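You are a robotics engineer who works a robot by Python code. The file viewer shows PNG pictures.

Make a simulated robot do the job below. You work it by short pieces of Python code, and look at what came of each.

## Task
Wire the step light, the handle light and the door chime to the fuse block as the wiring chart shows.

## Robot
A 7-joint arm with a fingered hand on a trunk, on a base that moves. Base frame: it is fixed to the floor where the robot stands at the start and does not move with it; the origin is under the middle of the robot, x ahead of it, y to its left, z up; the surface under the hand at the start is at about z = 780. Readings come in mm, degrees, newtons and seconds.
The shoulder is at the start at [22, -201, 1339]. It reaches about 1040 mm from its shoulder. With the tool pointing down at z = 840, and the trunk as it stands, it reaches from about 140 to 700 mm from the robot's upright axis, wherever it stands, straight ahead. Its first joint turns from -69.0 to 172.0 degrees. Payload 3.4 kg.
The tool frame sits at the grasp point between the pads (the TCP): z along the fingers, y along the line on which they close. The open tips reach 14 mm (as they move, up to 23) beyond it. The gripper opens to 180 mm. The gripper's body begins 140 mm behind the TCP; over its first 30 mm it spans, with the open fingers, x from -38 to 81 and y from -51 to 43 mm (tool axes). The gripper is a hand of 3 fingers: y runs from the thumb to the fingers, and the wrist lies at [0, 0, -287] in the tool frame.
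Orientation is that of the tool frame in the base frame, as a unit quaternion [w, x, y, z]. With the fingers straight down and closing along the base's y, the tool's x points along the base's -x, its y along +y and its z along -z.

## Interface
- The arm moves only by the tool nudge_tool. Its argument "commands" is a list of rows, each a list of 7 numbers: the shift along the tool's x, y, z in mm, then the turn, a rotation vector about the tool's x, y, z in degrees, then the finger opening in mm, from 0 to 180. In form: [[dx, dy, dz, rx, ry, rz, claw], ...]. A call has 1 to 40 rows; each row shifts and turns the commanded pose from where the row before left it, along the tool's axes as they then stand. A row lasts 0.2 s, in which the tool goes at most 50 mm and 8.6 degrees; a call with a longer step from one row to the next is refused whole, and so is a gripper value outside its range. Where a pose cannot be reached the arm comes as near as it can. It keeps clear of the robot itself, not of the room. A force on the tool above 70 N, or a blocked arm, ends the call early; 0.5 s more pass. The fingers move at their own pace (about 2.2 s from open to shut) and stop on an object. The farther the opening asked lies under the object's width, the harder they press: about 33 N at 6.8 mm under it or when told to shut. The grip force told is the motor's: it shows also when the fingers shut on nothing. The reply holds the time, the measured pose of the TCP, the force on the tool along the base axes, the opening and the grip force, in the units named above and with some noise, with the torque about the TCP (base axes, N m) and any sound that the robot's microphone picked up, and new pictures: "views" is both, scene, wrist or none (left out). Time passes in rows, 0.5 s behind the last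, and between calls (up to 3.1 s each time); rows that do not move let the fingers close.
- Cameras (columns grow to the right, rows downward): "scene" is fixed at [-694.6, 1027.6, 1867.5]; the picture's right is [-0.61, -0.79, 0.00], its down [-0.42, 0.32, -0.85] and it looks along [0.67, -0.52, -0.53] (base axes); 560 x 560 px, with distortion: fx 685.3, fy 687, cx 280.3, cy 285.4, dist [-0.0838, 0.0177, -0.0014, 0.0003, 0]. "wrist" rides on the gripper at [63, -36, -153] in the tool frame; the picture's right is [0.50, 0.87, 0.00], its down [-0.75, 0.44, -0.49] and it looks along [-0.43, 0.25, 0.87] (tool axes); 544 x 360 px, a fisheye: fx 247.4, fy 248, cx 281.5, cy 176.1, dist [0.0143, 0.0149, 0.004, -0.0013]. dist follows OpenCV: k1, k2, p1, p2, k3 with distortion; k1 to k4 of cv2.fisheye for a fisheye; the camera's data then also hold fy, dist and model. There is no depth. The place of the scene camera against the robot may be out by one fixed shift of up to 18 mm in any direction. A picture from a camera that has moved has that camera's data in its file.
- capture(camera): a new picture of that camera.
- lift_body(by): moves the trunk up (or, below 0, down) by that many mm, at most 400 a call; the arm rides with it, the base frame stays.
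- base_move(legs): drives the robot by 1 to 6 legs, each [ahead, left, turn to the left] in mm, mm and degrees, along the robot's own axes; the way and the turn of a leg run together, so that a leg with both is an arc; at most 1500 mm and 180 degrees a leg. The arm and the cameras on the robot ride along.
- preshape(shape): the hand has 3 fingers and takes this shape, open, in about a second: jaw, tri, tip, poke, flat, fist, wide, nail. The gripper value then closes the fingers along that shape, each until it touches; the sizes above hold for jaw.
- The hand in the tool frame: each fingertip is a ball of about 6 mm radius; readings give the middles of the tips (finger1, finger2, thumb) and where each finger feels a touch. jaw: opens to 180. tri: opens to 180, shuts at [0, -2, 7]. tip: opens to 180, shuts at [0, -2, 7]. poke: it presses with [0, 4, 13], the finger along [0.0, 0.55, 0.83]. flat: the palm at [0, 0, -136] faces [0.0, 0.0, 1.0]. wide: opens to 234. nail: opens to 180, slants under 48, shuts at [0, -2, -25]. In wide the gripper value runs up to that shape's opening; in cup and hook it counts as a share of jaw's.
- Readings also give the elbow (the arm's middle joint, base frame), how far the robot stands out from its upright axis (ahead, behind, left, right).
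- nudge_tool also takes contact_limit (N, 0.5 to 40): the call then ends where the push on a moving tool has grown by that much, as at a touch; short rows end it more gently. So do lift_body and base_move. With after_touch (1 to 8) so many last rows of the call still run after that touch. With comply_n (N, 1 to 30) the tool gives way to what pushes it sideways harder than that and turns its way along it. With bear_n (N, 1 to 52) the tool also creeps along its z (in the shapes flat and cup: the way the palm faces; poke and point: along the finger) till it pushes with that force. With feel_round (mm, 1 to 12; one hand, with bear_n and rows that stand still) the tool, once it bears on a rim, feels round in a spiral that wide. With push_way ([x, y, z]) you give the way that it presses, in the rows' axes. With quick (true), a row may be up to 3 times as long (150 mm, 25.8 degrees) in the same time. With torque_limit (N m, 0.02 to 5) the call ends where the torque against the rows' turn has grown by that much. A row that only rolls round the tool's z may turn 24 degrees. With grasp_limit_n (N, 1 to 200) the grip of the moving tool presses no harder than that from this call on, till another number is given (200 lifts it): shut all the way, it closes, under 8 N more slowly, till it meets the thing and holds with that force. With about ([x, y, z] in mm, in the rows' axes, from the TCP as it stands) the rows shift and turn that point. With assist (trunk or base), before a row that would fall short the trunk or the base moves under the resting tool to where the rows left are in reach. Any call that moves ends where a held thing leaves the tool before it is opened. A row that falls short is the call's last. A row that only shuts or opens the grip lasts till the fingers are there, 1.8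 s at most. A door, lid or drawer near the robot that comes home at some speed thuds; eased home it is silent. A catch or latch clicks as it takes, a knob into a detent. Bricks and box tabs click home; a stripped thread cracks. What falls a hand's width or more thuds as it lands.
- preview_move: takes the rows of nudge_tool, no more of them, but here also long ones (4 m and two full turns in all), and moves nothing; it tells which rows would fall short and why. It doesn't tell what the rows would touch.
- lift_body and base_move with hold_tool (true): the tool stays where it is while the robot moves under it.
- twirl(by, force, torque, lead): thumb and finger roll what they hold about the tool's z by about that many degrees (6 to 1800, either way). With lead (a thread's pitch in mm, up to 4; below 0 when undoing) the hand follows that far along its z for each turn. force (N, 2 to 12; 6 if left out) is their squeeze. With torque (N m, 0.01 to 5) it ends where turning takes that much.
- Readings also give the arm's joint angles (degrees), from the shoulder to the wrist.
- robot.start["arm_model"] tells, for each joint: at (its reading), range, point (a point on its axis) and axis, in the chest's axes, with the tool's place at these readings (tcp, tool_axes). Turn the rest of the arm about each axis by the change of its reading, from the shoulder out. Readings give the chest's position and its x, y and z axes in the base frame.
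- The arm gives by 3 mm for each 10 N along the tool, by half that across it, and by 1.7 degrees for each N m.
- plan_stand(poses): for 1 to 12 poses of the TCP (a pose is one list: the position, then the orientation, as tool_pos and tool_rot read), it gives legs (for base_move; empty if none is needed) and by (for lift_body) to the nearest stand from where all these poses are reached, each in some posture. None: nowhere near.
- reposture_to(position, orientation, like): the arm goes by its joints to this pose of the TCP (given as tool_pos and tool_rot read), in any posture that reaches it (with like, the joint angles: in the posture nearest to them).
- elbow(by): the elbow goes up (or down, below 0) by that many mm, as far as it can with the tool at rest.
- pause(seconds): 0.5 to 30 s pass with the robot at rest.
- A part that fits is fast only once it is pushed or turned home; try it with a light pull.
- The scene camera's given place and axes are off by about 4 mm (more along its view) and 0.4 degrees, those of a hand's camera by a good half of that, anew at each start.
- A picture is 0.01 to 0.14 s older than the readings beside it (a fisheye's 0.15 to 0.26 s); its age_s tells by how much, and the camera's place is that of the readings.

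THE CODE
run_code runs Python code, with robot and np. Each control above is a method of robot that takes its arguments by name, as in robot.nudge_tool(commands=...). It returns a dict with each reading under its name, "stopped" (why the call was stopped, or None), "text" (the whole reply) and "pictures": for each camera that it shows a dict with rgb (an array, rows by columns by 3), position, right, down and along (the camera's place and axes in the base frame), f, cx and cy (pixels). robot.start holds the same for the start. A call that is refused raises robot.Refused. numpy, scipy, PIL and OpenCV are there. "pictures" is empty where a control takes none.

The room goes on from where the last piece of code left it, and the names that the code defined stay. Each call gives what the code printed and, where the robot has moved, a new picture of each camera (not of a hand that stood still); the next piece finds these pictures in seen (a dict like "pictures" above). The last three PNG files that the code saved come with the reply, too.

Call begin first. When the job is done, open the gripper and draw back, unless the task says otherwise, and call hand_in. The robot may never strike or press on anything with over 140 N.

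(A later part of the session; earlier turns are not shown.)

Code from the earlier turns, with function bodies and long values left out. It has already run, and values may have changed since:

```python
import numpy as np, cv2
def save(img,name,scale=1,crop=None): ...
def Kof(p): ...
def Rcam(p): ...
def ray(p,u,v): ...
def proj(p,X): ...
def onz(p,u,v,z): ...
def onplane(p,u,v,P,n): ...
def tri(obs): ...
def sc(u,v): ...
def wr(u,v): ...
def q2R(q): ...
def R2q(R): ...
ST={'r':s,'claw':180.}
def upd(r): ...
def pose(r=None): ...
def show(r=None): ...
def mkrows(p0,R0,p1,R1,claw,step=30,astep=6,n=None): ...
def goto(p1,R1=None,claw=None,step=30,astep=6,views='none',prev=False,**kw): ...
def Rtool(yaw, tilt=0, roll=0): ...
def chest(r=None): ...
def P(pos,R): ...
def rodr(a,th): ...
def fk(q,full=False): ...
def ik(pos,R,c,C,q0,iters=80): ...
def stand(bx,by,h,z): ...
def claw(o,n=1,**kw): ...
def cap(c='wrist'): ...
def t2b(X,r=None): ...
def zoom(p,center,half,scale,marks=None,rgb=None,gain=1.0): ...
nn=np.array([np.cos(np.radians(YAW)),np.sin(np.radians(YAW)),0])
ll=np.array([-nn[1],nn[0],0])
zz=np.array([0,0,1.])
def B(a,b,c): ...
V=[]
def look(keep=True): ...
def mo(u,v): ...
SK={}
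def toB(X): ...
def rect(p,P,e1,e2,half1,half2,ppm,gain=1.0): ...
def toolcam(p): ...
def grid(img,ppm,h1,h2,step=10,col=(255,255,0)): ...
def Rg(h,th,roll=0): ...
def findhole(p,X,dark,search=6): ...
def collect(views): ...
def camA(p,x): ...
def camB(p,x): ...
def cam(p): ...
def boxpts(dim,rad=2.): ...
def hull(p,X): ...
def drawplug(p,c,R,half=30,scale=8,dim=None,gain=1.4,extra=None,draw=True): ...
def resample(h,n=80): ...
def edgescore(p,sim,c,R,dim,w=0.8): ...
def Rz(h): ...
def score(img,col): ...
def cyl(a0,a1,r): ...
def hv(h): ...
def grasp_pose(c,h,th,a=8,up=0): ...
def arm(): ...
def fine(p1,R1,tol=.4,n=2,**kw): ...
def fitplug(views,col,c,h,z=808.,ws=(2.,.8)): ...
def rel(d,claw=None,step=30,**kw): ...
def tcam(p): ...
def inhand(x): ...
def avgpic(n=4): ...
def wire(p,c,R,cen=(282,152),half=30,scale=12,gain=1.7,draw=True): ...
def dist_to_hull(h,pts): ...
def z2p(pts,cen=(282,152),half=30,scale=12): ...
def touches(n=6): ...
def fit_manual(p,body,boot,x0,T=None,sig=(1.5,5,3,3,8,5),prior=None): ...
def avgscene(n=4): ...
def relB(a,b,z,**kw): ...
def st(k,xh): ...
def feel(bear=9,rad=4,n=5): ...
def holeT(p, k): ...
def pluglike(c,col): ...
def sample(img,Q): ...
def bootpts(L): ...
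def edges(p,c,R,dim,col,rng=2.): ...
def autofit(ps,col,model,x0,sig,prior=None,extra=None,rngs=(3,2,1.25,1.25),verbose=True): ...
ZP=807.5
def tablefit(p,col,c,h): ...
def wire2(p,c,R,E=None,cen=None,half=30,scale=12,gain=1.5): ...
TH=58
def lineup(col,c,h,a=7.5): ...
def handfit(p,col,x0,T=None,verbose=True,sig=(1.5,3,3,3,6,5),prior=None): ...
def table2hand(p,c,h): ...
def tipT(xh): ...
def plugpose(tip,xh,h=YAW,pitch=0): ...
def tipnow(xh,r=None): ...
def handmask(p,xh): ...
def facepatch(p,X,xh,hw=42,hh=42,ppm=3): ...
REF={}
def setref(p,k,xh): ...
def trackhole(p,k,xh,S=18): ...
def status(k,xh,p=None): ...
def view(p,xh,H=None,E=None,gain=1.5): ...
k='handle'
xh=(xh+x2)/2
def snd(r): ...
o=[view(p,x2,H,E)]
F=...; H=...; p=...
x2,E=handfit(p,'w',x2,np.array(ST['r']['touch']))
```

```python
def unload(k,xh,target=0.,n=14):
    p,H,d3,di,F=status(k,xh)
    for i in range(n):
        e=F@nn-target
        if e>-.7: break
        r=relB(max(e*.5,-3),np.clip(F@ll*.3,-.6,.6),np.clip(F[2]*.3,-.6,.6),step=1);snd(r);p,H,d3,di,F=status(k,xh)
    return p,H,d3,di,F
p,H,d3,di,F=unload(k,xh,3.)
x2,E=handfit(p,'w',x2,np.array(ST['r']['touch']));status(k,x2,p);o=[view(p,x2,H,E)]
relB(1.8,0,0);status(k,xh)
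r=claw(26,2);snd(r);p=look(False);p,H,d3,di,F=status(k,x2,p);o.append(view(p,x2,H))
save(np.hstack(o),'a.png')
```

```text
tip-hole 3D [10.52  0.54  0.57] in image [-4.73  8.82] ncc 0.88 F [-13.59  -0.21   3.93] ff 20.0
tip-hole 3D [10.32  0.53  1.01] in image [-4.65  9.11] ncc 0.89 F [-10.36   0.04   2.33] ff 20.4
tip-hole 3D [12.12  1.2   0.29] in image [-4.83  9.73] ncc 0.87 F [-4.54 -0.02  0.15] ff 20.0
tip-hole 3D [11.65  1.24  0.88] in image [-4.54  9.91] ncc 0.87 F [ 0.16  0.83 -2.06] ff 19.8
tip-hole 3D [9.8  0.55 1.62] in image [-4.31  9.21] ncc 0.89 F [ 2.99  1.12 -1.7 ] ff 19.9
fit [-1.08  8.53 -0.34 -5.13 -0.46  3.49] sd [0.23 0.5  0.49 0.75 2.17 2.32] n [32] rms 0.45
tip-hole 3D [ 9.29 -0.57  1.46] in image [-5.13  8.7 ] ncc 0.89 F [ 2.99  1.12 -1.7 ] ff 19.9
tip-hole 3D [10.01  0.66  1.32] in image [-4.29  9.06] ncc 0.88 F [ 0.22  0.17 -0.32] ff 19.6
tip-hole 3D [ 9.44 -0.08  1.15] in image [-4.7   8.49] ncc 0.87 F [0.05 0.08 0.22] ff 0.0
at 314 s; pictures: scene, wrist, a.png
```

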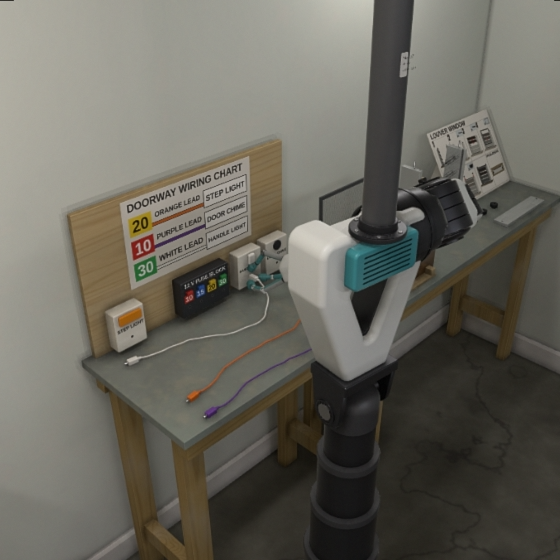

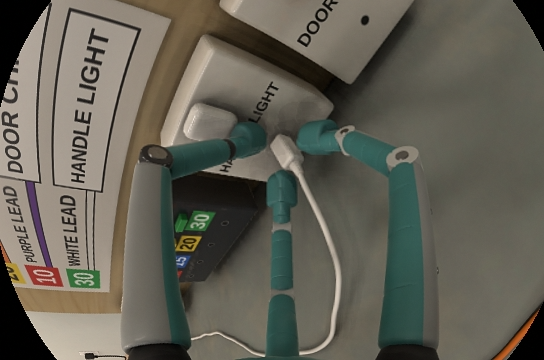

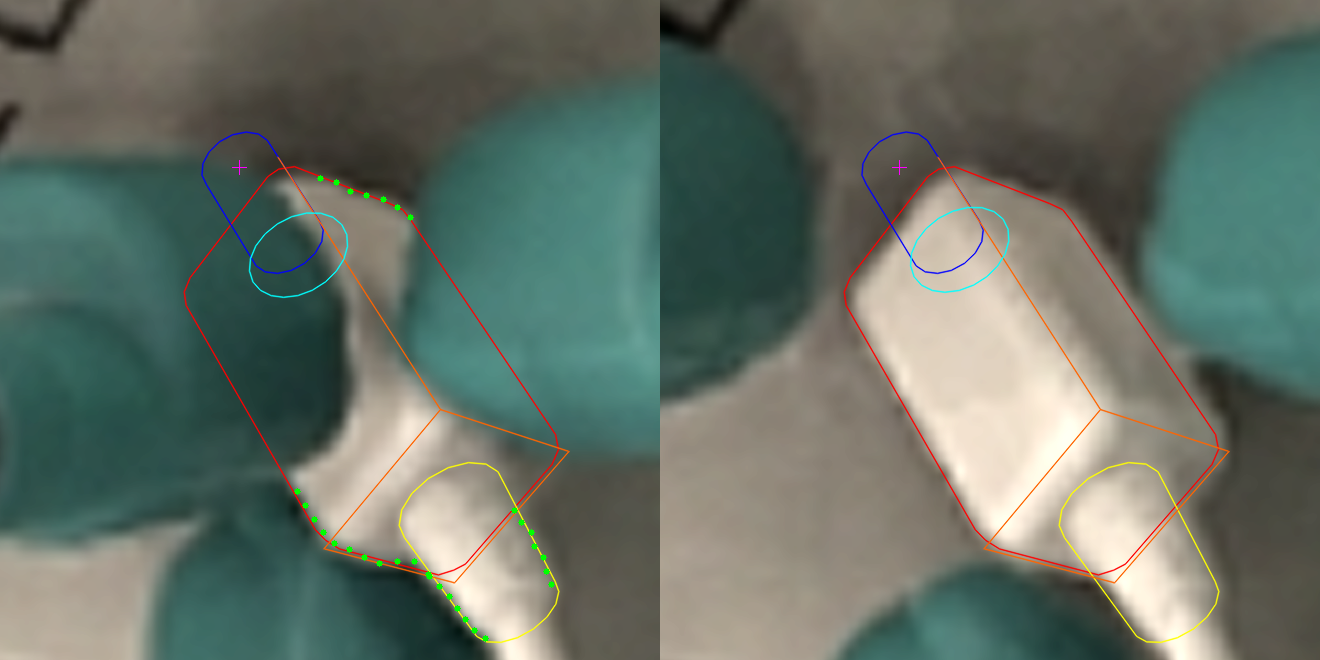

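```python
relB(-12,0,22,step=6);relB(-40,0,30,claw=60,step=15)
p=look();im1=zoom(p,proj(cam(p),SK['handle']-15*nn)[0],50,7,gain=1.4)
c0=onz(cam(V[0]),433/1.4,182/1.4,ZP);wL,hL,E=tablefit(V[0],'w',c0,85);print(wL,toB(wL),hL)
save(np.hstack([im1,wire2(cam(V[0]),wL,Rz(hL),E,half=35,scale=10)]),'a.png')
```

```text
fit [597.54 493.85  89.74] sd [0.13 0.15 0.69] n [81] rms 0.51
[597.54 493.85 807.5 ] [-46.57 450.14 -37.5 ] 89.73538880949857
at 317 s; pictures: scene, wrist, a.png
```

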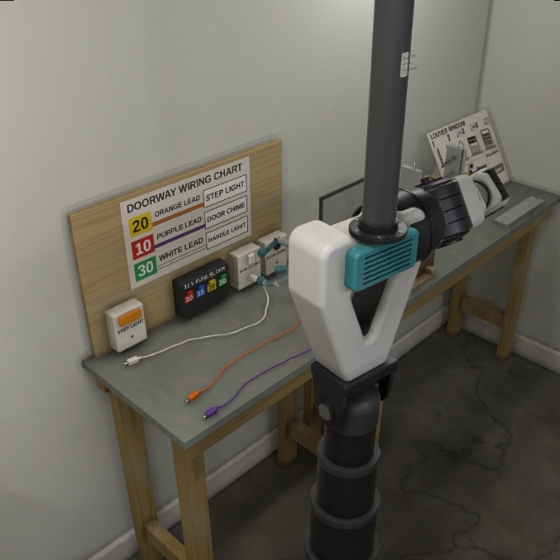

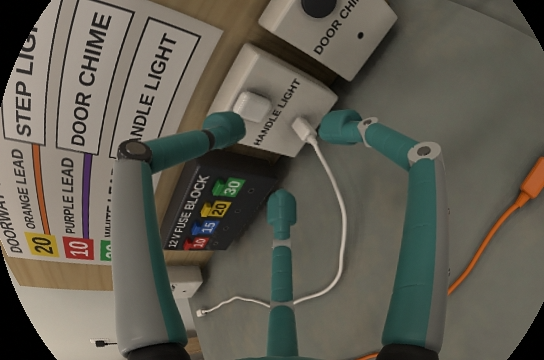

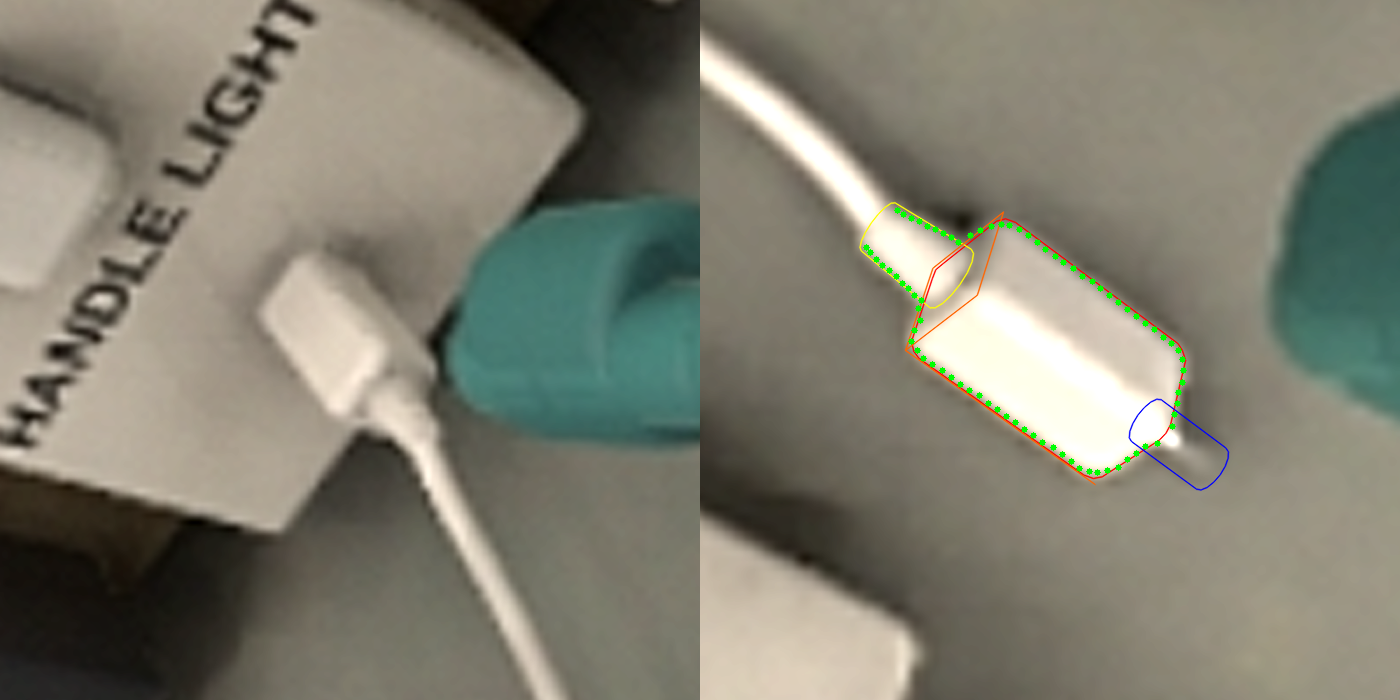

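```python
def go(p1,R1,**kw):
    t=goto(p1,R1,prev=True).split('\n')[0]
    if 'every row' not in t: print('PREVIEW:',t);return None
    return goto(p1,R1,**kw)
go(B(-130,330,50),Rg(25,TH),claw=40);show();arm()
p1,R1=grasp_pose(wL,70,TH,a=11,up=45)
go(p1-20*nn,R1,claw=40,astep=4);show();arm()
```

```text
t 320.7 pos [534.5, 363.1, 893.8] rot [-0.41, 0.737, -0.47, 0.262] F [-1.0, -0.1, 0.6] T [-0.02, -0.01, 0.02] open 39.8 ff 0.1 stopped None J [59.0, 39.3, -112.7, 113.0, -20.4, -56.1, -79.5]
   joints allow a turn about the tool's z of [270.0, -120.0]
arm pts (a,b,z): [(-461, -62, 1163), (-424, 26, 1095), (-362, 264, 1047), (-318, 278, 1018)]
t 323.7 pos [574.4, 487.0, 863.5] rot [-0.479, 0.86, -0.153, 0.083] F [-1.1, 0.2, -1.0] T [0.0, 0.02, 0.04] open 39.8 ff 0.0 stopped None J [60.7, 28.5, -103.9, 77.0, -28.3, 9.9, -90.2]
   joints allow a turn about the tool's z of [360.0, -110.0]
arm pts (a,b,z): [(-413, -4, 1157), (-333, 46, 1087), (-186, 236, 1016), (-164, 278, 987)]
at 324 s; pictures: scene, wrist
```

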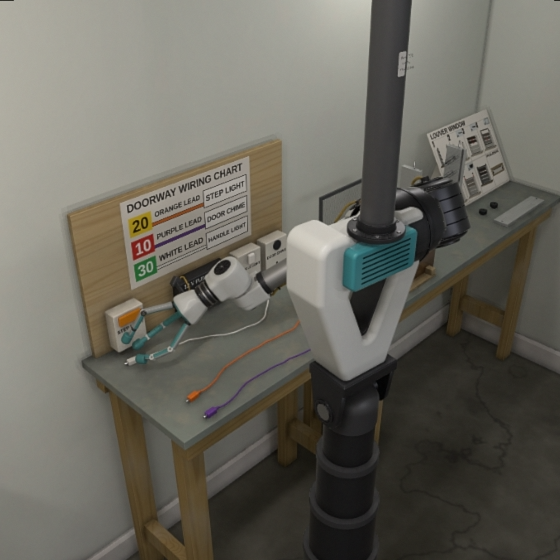

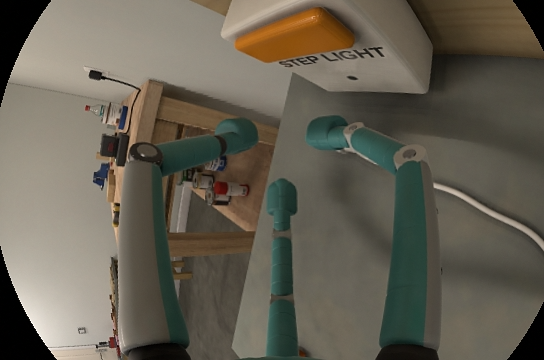

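```python
def arm():
    c,C=chest();_,_,pts,axs=fk(ST['r']['joint angles'],True);E_=pts[4]+axs[4]*((pts[5]-pts[4])@axs[4]);Pp=c+np.vstack([pts[3:6],E_])@C.T
    print('elbow,mid,wrist,forearm end (a,b,z):',[(int(x[0]),int(x[1]),int(x[2]+845)) for x in toB(Pp)])
arm()
p1,R1=grasp_pose(wL,70,TH,a=11,up=16)
go(p1,R1,claw=36,step=6);p=look();show();arm()
wL,hL,E=tablefit(p,'w',wL,hL);print(wL,hL);save(wire2(cam(p),wL,Rz(hL),E,half=35,scale=10),'a.png')
```

```text
elbow,mid,wrist,forearm end (a,b,z): [(-413, -4, 1157), (-333, 46, 1087), (-186, 236, 1016), (-202, 205, 960)]
t 326.0 pos [596.6, 490.7, 833.0] rot [-0.476, 0.862, -0.152, 0.086] F [0.3, 0.2, -1.2] T [0.0, 0.02, 0.03] open 37.7 ff 0.0 stopped None J [56.6, 24.6, -99.8, 67.8, -27.4, 14.3, -95.0]
   mean force [-0.16, 0.25, -0.1]
elbow,mid,wrist,forearm end (a,b,z): [(-414, 21, 1132), (-329, 63, 1061), (-164, 236, 988), (-185, 207, 932)]
fit [599.37 491.    88.99] sd [0.06 0.17 0.34] n [66] rms 0.48
[599.37 491.   807.5 ] 88.99133413374852
at 326 s; pictures: scene, wrist, a.png
```

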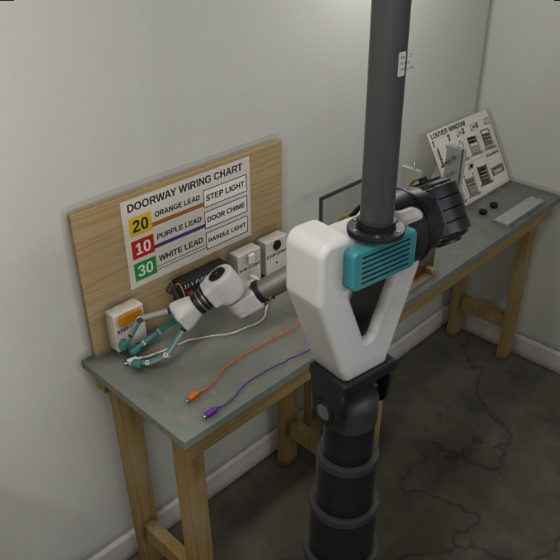

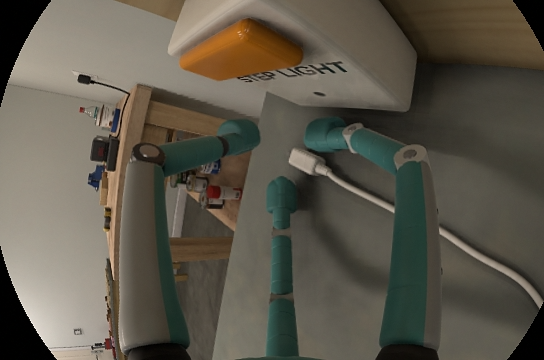

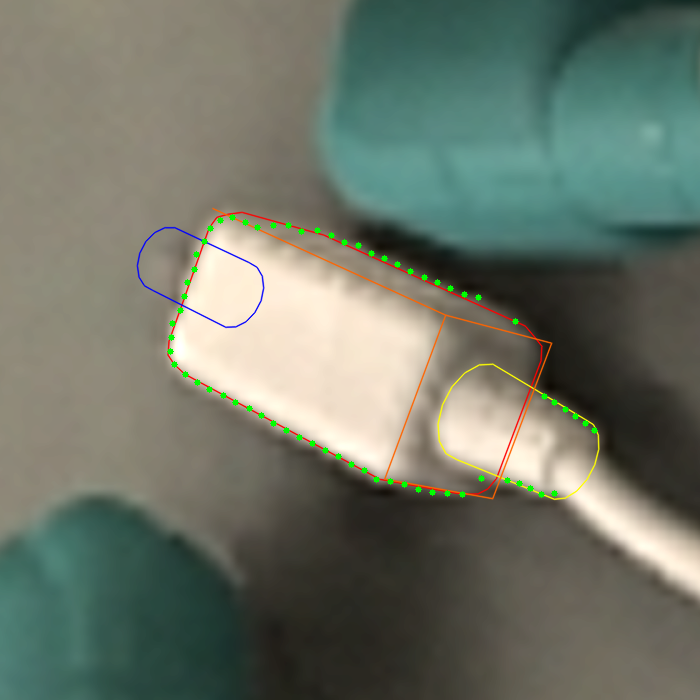

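```python
p1,R1=grasp_pose(wL,70,TH,a=11.5,up=14);goto(p1,R1,claw=32,step=6)
r=rel([0,0,-17],step=1,contact_limit=2.5);look(False);show()
rel([0,0,-1.5],claw=20);claw(20,1);rel([0,0,-1.5],claw=12,grasp_limit_n=12);claw(10,2);p=look(False);show()
o=[zoom(p,(284,154),35,10,gain=1.6)]
if ST['r']['finger_force']>5:
    rel([0,0,10],step=4);relB(-25,-5,0,step=8);p=look(False);show();o.append(zoom(p,(284,154),35,10,gain=1.6))
save(np.hstack(o),'a.png')
```

```text
STOPPED stopped in row 17: the force on the tool changed by as much as was asked; the commanded pose now lies on the row's line, as far along as the tool got
t 331.3 pos [597.5, 484.8, 820.8] rot [-0.477, 0.862, -0.151, 0.086] F [0.9, 1.1, 3.0] T [-0.02, 0.06, -0.02] open 32.6 ff 0.1 stopped None J [54.4, 23.8, -97.8, 65.1, -27.3, 15.8, -97.3]
   mean force [0.44, -0.27, 2.39]
   touch [[25.1, 18.5, 7.3], [-25.5, 18.9, 7.6], None]
t 335.4 pos [599.2, 485.5, 817.0] rot [-0.477, 0.861, -0.152, 0.085] F [-0.3, 0.1, -0.6] T [0.0, 0.0, -0.02] open 15.9 ff 11.8 stopped None J [54.0, 23.5, -97.5, 64.5, -27.2, 16.0, -97.7]
   mean force [-0.17, 0.15, -0.49]
   touch [[7.2, 4.0, 5.0], [-7.1, 3.2, 7.2], [0.2, -2.9, 5.8]]
t 338.7 pos [573.8, 476.4, 826.4] rot [-0.477, 0.861, -0.152, 0.085] F [-0.4, 0.2, -0.3] T [0.04, 0.02, -0.01] open 15.1 ff 12.3 stopped None J [54.5, 27.5, -98.9, 71.9, -29.4, 12.6, -95.1]
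   mean force [0.26, -0.13, -0.13]
   touch [[6.9, 4.9, 6.0], [-7.6, 4.7, 5.4], [-0.3, -3.3, 6.9]]
at 339 s; pictures: scene, wrist, a.png
```

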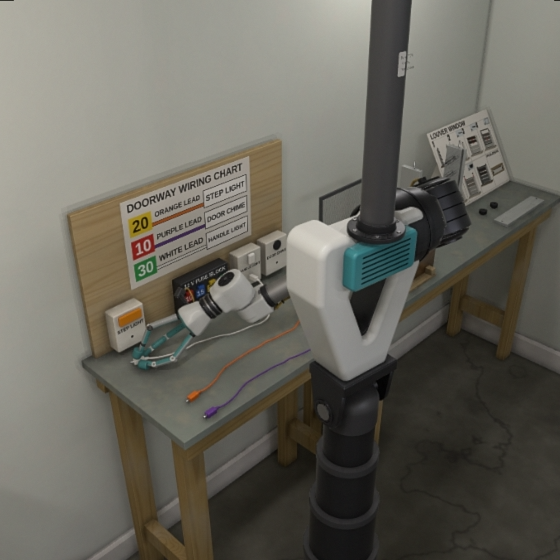

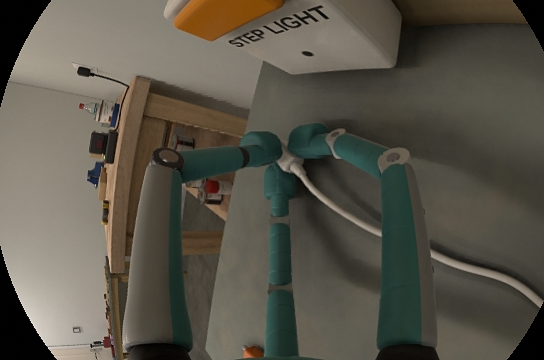

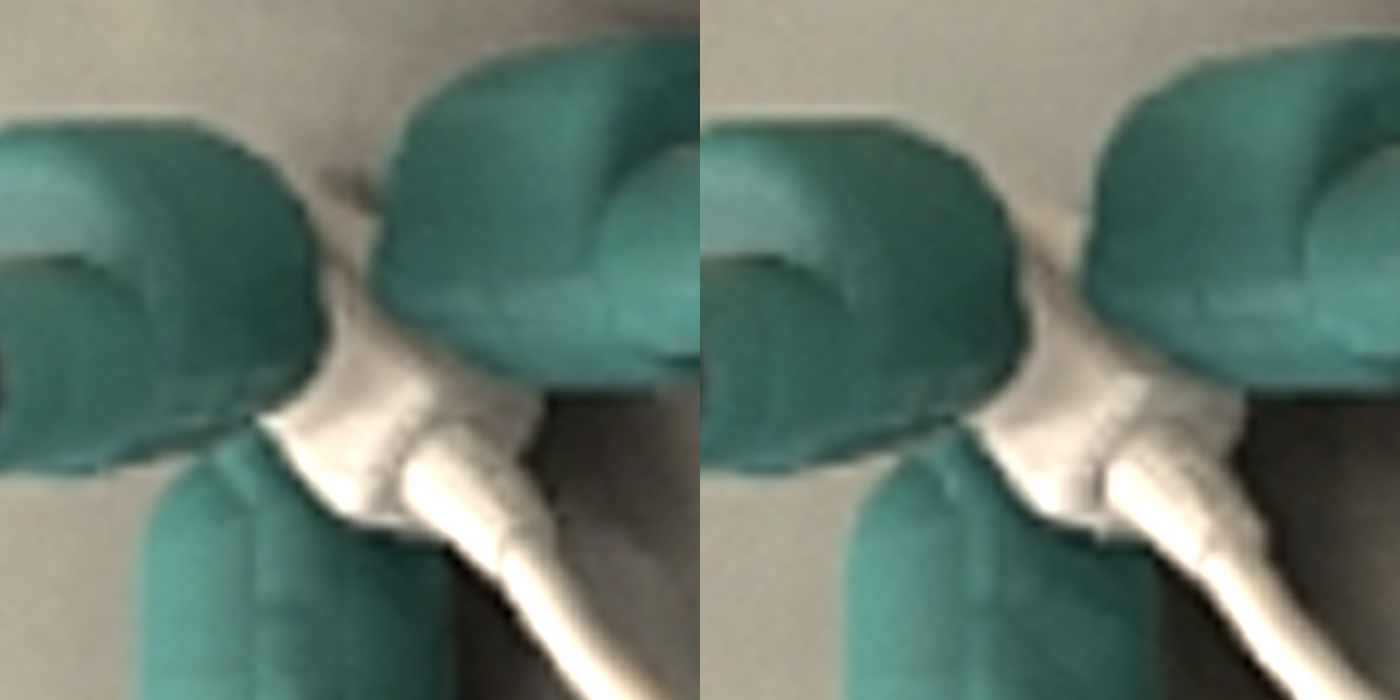

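```python
pa=avgpic(2);xa,E=handfit(pa,'w',np.array([-.5,6,0,4,0,0.]),touches(3));o=[view(pa,xa,None,E)]
claw(6,3,grasp_limit_n=20);pa=avgpic(2);xa,E=handfit(pa,'w',xa,touches(3));o.append(view(pa,xa,None,E));show()
save(np.hstack(o),'a.png')
go(B(-95,330,5),Rg(35,TH),step=10,astep=3);show();arm()
```

```text
fit [-0.38  4.74  1.69  2.47  1.1  -0.33] sd [0.29 0.59 0.45 1.04 2.58 2.72] n [30] rms 0.49
fit [-0.35  4.31  1.52  1.97  0.81  0.74] sd [0.28 0.58 0.47 1.21 2.8  2.61] n [28] rms 0.43
t 344.9 pos [573.9, 476.4, 826.4] rot [-0.477, 0.861, -0.152, 0.085] F [0.0, -0.8, -0.1] T [-0.01, 0.0, 0.02] open 15.3 ff 19.8 stopped None J [54.5, 27.5, -98.9, 71.9, -29.4, 12.6, -95.1]
   mean force [0.13, 0.41, -0.18]
   touch [[7.6, 5.2, 5.0], [-7.1, 4.3, 5.4], [-0.2, -1.8, 6.2]]
t 347.9 pos [564.8, 369.4, 849.9] rot [-0.43, 0.776, -0.405, 0.222] F [0.4, 0.2, -0.6] T [0.02, -0.03, -0.01] open 14.3 ff 20.0 stopped None J [53.3, 40.0, -105.1, 99.6, -25.3, -33.9, -83.1]
   touch [[6.8, 5.3, 4.8], [-6.9, 3.4, 6.3], [-0.4, -2.2, 5.8]]
   joints allow a turn about the tool's z of [270.0, -130.0]
elbow,mid,wrist,forearm end (a,b,z): [(-478, -64, 1143), (-420, 7, 1069), (-311, 223, 1004), (-338, 199, 948)]
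at 348 s; pictures: scene, wrist, a.png
```

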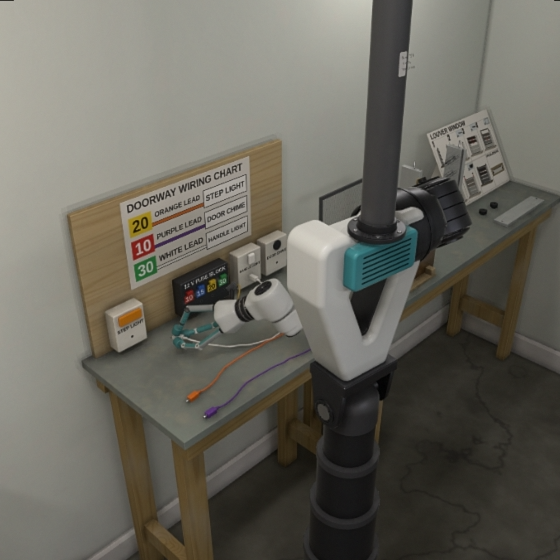

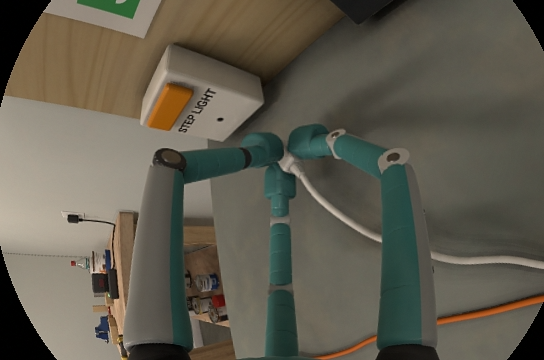

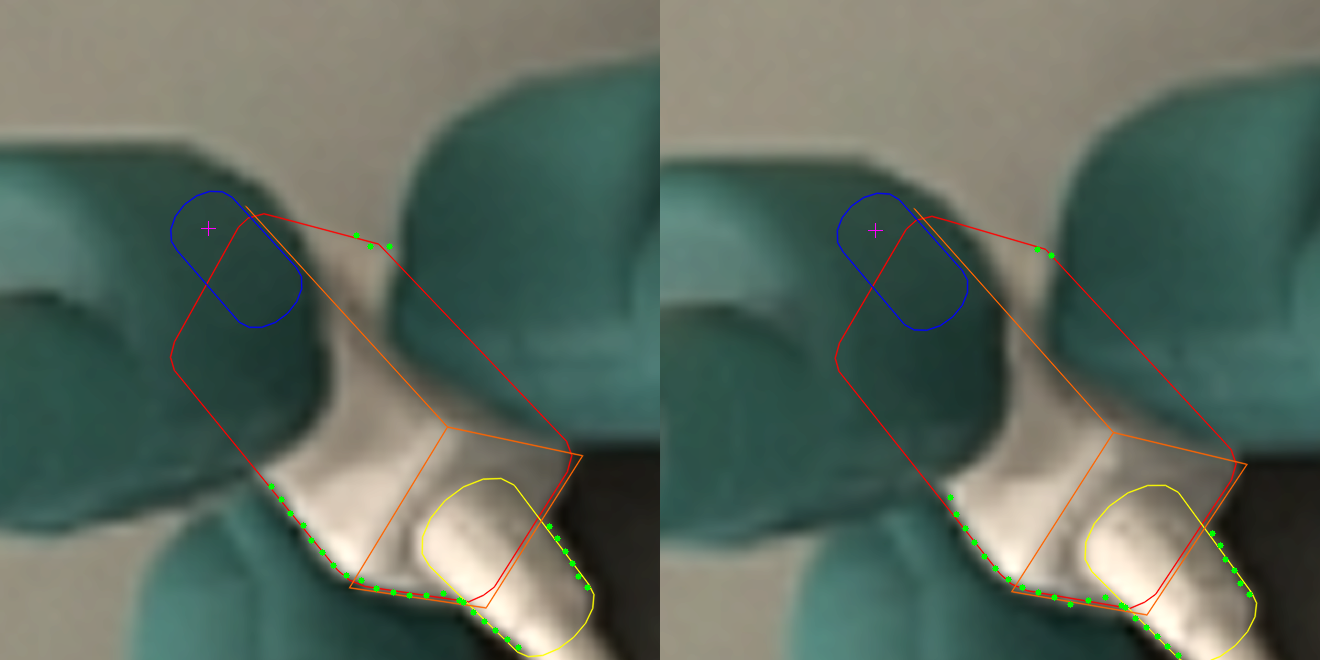

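```python
xh=xa.copy();k='f30'
go(B(-85,220,8),Rg(15,TH),step=10,astep=3)
p1,R1=plugpose(SK[k]-45*nn+5*zz,xh);go(p1,R1,step=10,astep=3)
p1,R1=plugpose(SK[k]-26*nn,xh);go(p1,R1,step=6,astep=3);show();arm()
pc=avgpic(3);x2,E=handfit(pc,'w',xh,touches(4));H=setref(pc,k,x2);print(toB(H)-toB(SK[k]))
p,H,d3,di,F=status(k,x2,pc)
save(np.hstack([view(pc,x2,H,E),zoom(pc,(265,140),66,5,gain=2,marks=proj(cam(pc),H))]),'a.png')
save(np.clip(REF[k][0]*150+128,0,255).astype(np.uint8),'b.png',2)
```

```text
t 355.2 pos [631.1, 152.3, 853.4] rot [-0.353, 0.651, -0.589, 0.324] F [0.8, 0.2, 0.6] T [0.02, 0.03, 0.0] open 14.3 ff 20.1 stopped None J [50.5, 50.9, -98.7, 99.5, -19.6, -47.0, -75.2]
   touch [[7.5, 5.5, 4.9], [-6.5, 4.1, 6.3], [0.3, -1.6, 6.6]]
   joints allow a turn about the tool's z of [300.0, -130.0]
elbow,mid,wrist,forearm end (a,b,z): [(-529, -112, 1163), (-457, -58, 1087), (-301, 122, 1012), (-336, 106, 958)]
fit [-0.17  4.85  1.03 -1.05 -0.29  6.81] sd [0.3  0.56 0.47 0.92 3.07 2.69] n [28] rms 0.55
[ 0.    0.73 -0.02]
tip-hole 3D [-24.93  -1.08  -0.15] in image [  9.12 -21.95] ncc 1.00 F [-0.04 -0.02 -0.06] ff 19.6
at 359 s; pictures: scene, wrist, a.png, b.png
```

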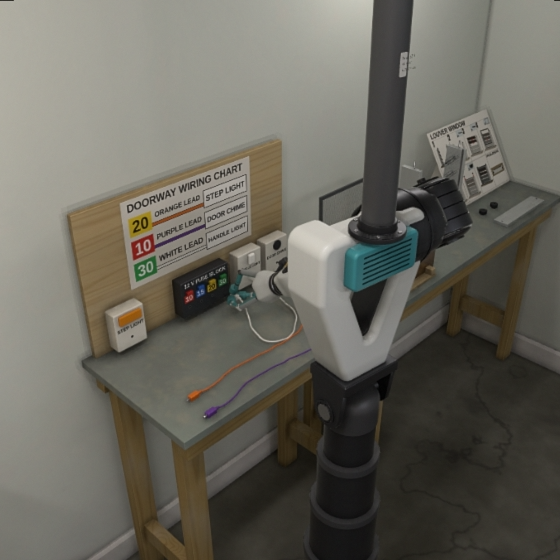

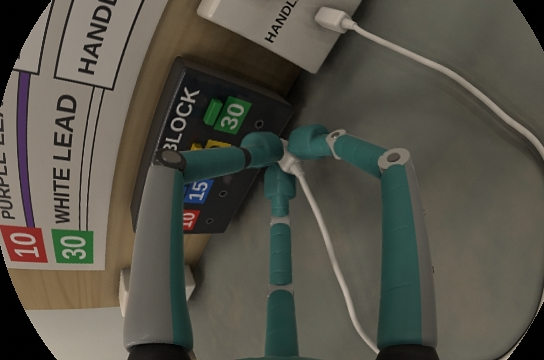

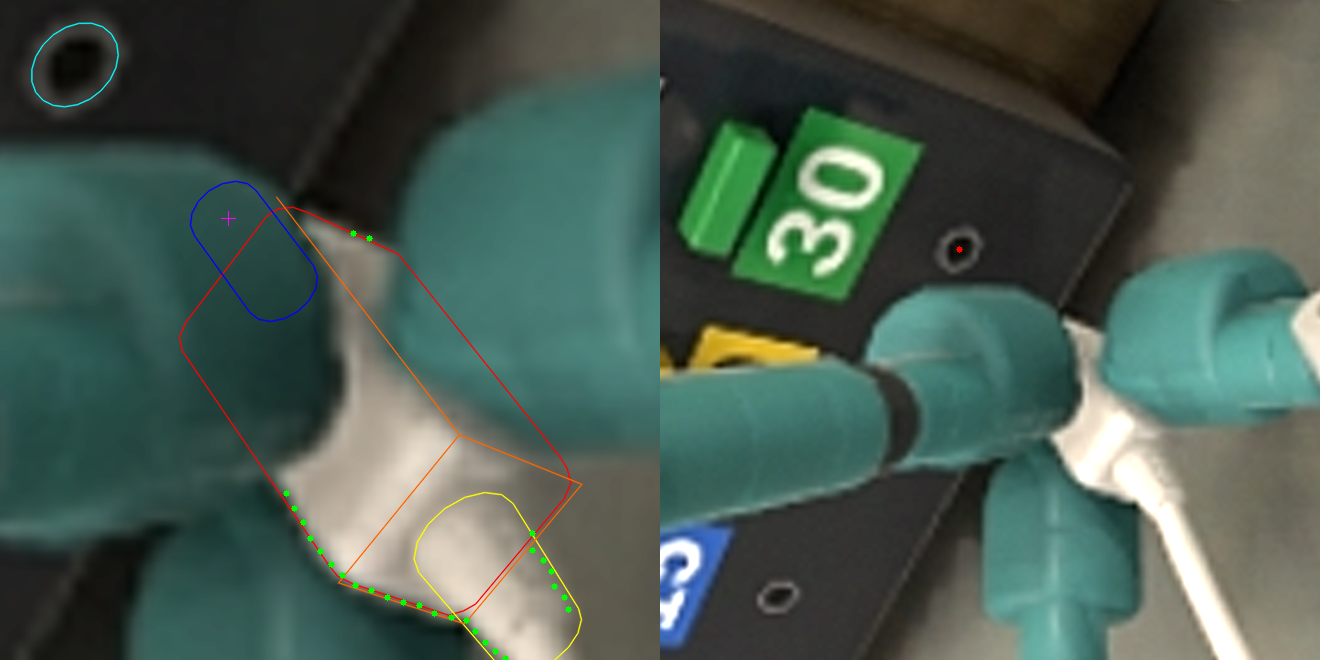

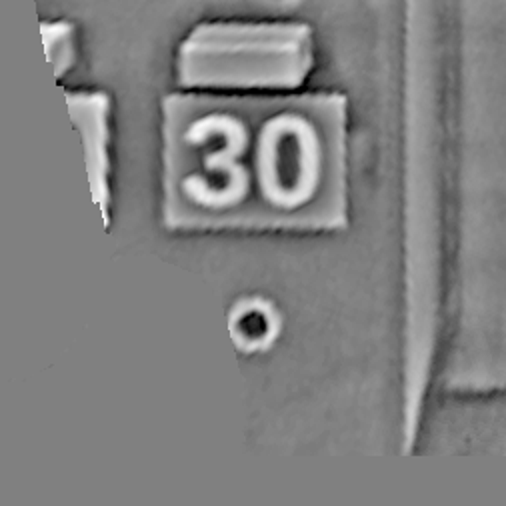

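```python
def setref(p,k,xh):
    f=findhole(cam(p),SK[k],k[0]=='f')
    if f is None: print('no hole');return None
    g,m=facepatch(p,f[2],xh);m[int((42+12+22)*3):]=False;m[:int((42+12-38)*3)]=False
    if k=='f30': m[:,int((42+23)*3):]=False
    if k=='f10': m[:,:int((42-19)*3)]=False
    REF[k]=(g*m,m);return f[2]
def square(k,xh,col,d=24,it=1):
    for i in range(it):
        p1,R1=plugpose(SK[k]-d*nn,xh);goto(p1,R1,step=6,astep=2)
        pc=avgpic(3);x2,E=handfit(pc,col,xh,touches(4));xh=.35*xh+.65*x2;H=setref(pc,k,xh)
    return xh,pc,H,E
def approach(k,xh,p=None):
    p,H,d3,di,F=status(k,xh,p)
    relB(-4-d3[0],-d3[1],-d3[2],step=4);p,H,d3,di,F=status(k,xh);o=[view(p,xh,H)]
    for i in range(2):
        if np.hypot(d3[1],d3[2])>.6: relB(0,-d3[1],-d3[2]);p,H,d3,di,F=status(k,xh)
    r=relB(10,0,0,step=.5,contact_limit=2.5);p,H,d3,di,F=status(k,xh);o.append(view(p,xh,H))
    return o
xh,pc,H,E=square(k,x2,'w');print(xh);im=view(pc,xh,H,E)
o=approach(k,xh,pc);save(np.hstack([im,o[1]]),'a.png')
```

```text
fit [-0.09  5.05  0.66 -1.56  0.52  7.54] sd [0.32 0.68 0.48 0.93 3.57 2.97] n [27] rms 0.38
[-0.12  4.98  0.79 -1.38  0.23  7.29]
tip-hole 3D [-24.09  -1.34   0.88] in image [ 10.11 -20.05] ncc 0.99 F [-0.39  0.12  0.  ] ff 20.3
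tip-hole 3D [-4.22  0.32  0.23] in image [ 2.33 -3.43] ncc 0.92 F [-0.19 -0.02 -0.22] ff 20.0
STOPPED stopped in row 11: the force on the tool changed by as much as was asked; the commanded pose now lies on the row's line, as far along as the tool got
tip-hole 3D [-0.07  0.69 -0.46] in image [ 0.72 -0.52] ncc 0.88 F [-1.12  0.35  0.13] ff 19.7
at 369 s; pictures: scene, wrist, a.png
```

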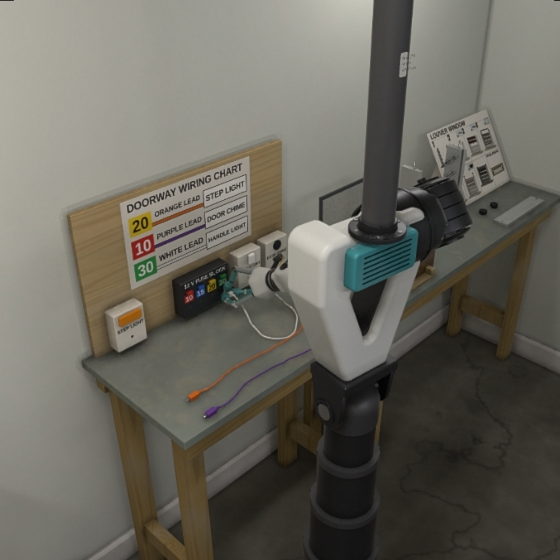

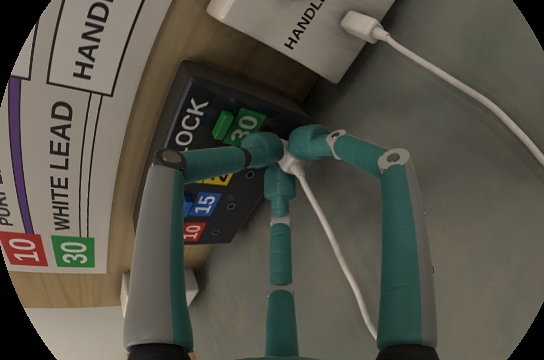

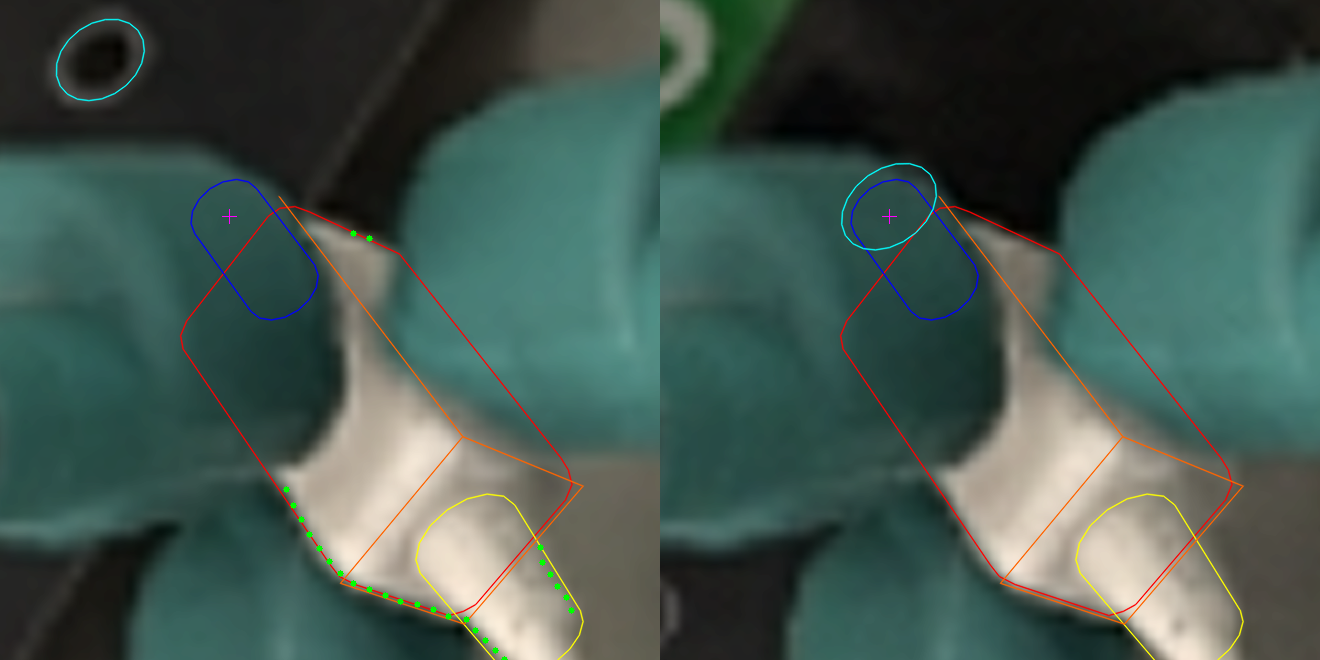

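```python
def retouch(k,xh,db,dz):
    relB(-3,0,0);relB(0,db,dz);status(k,xh)
    r=relB(9,0,0,step=.5,contact_limit=2.5);return status(k,xh)
p,H,d3,di,F=retouch(k,xh,-1.,1.1);o=[view(p,xh,H)]
def push(k,xh,fmax,n=8,step=1.2):
    p,H,d3,di,F=status(k,xh);snap=False
    for i in range(n):
        r=relB(step,np.clip(F@ll*.3,-.5,.5),0,step=.6);snd(r);snap|='snap' in r['text'];p,H,d3,di,F=status(k,xh);snd(ST['r']);snap|='snap' in ST['r']['text']
        if np.linalg.norm(F)>fmax: break
    return p,H,d3,di,F,snap
p,H,d3,di,F,sn=push(k,xh,4.5);o.append(view(p,xh,H));save(np.hstack(o),'a.png')
```

```text
tip-hole 3D [-3.23 -0.02  1.89] in image [ 1.53 -0.88] ncc 0.92 F [-0.09  0.26 -0.45] ff 19.9
STOPPED stopped in row 13: the force on the tool changed by as much as was asked; the commanded pose now lies on the row's line, as far along as the tool got
tip-hole 3D [ 1.49 -0.23  1.8 ] in image [-0.94  3.07] ncc 0.89 F [-0.86 -0.84  0.79] ff 19.5
tip-hole 3D [ 1.51 -0.08  1.7 ] in image [-0.79  2.98] ncc 0.88 F [-0.79 -1.09  0.61] ff 19.8
tip-hole 3D [ 0.79 -0.48  1.93] in image [-0.86  2.61] ncc 0.88 F [-2.88 -1.04  1.43] ff 20.0
tip-hole 3D [ 0.79 -0.52  2.06] in image [-0.9   2.74] ncc 0.88 F [-2.76 -0.75  1.48] ff 19.4
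tip-hole 3D [3.49 0.12 1.13] in image [-1.55  4.12] ncc 0.87 F [-4.12 -0.93  1.62] ff 20.5
at 379 s; pictures: scene, wrist, a.png
```

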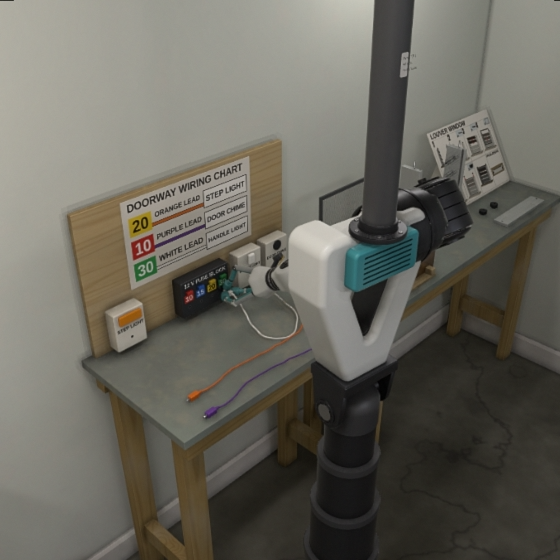

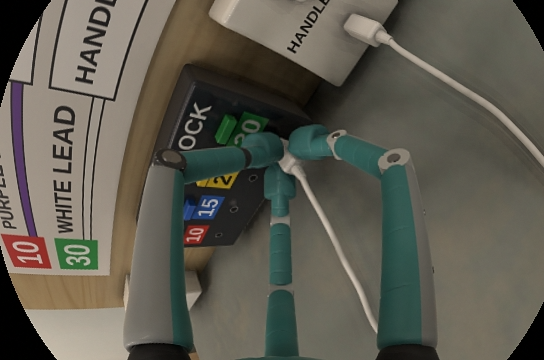

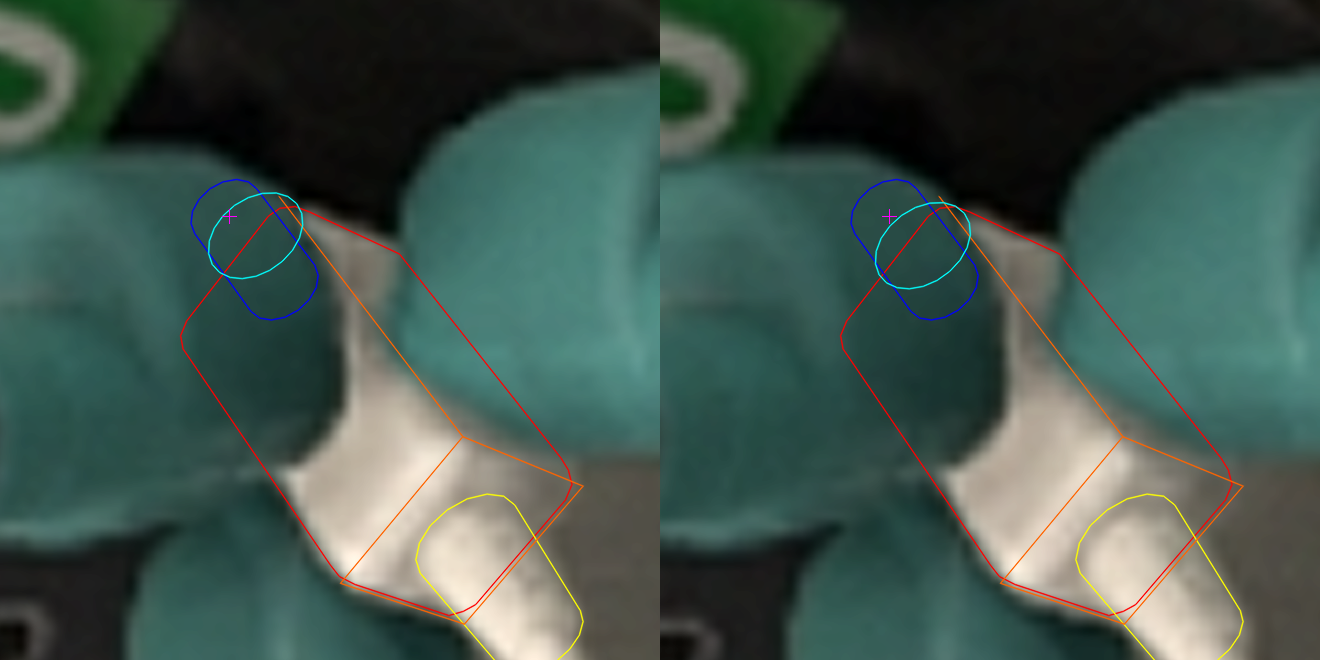

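```python
p,H,d3,di,F,sn=push(k,xh,8.5);o=[view(p,xh,H)]
x2,E=handfit(p,'w',xh,np.array(ST['r']['touch']))
if abs(x2[4]-xh[4])<7:
    p,H,d3,di,F,sn=push(k,xh,14.5,n=11);x2,E=handfit(p,'w',x2,np.array(ST['r']['touch']));status(k,x2,p);o.append(view(p,x2,H,E))
save(np.hstack(o),'a.png')
```

```text
tip-hole 3D [3.49 0.13 1.16] in image [-1.54  4.14] ncc 0.88 F [-4.34 -1.46  1.73] ff 20.1
tip-hole 3D [3.78 0.01 1.36] in image [-1.81  4.59] ncc 0.88 F [-4.99 -0.49  1.88] ff 20.2
tip-hole 3D [ 3.58 -0.59  2.26] in image [-2.33  5.33] ncc 0.88 F [-6.75 -0.16  1.85] ff 20.3
tip-hole 3D [ 3.79 -0.59  2.07] in image [-2.43  5.33] ncc 0.89 F [-7.2  -0.42  2.38] ff 20.0
tip-hole 3D [ 4.68 -0.43  2.  ] in image [-2.73  6.03] ncc 0.87 F [-8.33 -0.35  1.99] ff 20.1
fit [-0.44  3.24  0.54 -1.34 -0.48  4.78] sd [0.34 0.54 0.47 1.46 3.05 2.98] n [29] rms 0.33
tip-hole 3D [ 4.68 -0.43  1.96] in image [-2.73  5.99] ncc 0.88 F [-8.44 -0.54  2.5 ] ff 20.1
tip-hole 3D [ 5.09 -0.42  2.09] in image [-2.91  6.48] ncc 0.86 F [-9.26 -0.44  1.98] ff 20.1
tip-hole 3D [ 5.67 -0.64  1.7 ] in image [-3.42  6.58] ncc 0.87 F [-10.32  -0.51   2.64] ff 20.6
tip-hole 3D [ 6.04 -0.77  1.83] in image [-3.73  7.05] ncc 0.86 F [-11.67  -0.16   2.69] ff 20.2
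   >> heard: snap
tip-hole 3D [ 9.16 -0.59  1.61] in image [-5.08  9.54] ncc 0.80 F [-7.88  0.39  1.7 ] ff 19.8
tip-hole 3D [ 9.35 -1.01  1.73] in image [-5.59  9.83] ncc 0.76 F [-8.6   0.75  2.04] ff 20.2
tip-hole 3D [ 9.58 -0.85  1.87] in image [-5.54 10.16] ncc 0.75 F [-9.79  0.06  1.73] ff 19.8
tip-hole 3D [10.59 -0.63  1.24] in image [-5.8  10.39] ncc 0.76 F [-10.88   0.6    1.63] ff 20.1
tip-hole 3D [10.93 -0.42  1.23] in image [-5.75 10.67] ncc 0.75 F [-12.38   0.22   2.42] ff 19.9
tip-hole 3D [10.7  -0.71  1.66] in image [-5.93 10.91] ncc 0.77 F [-14.27   0.96   2.7 ] ff 20.2
fit [-0.35  1.33  0.85 -2.21  2.62  6.37] sd [0.34 0.65 0.45 1.56 3.75 2.92] n [28] rms 0.35
tip-hole 3D [ 7.03 -1.46  2.6 ] in image [-4.94  8.79] ncc 0.77 F [-14.27   0.96   2.7 ] ff 20.2
at 402 s; pictures: scene, wrist, a.png
```

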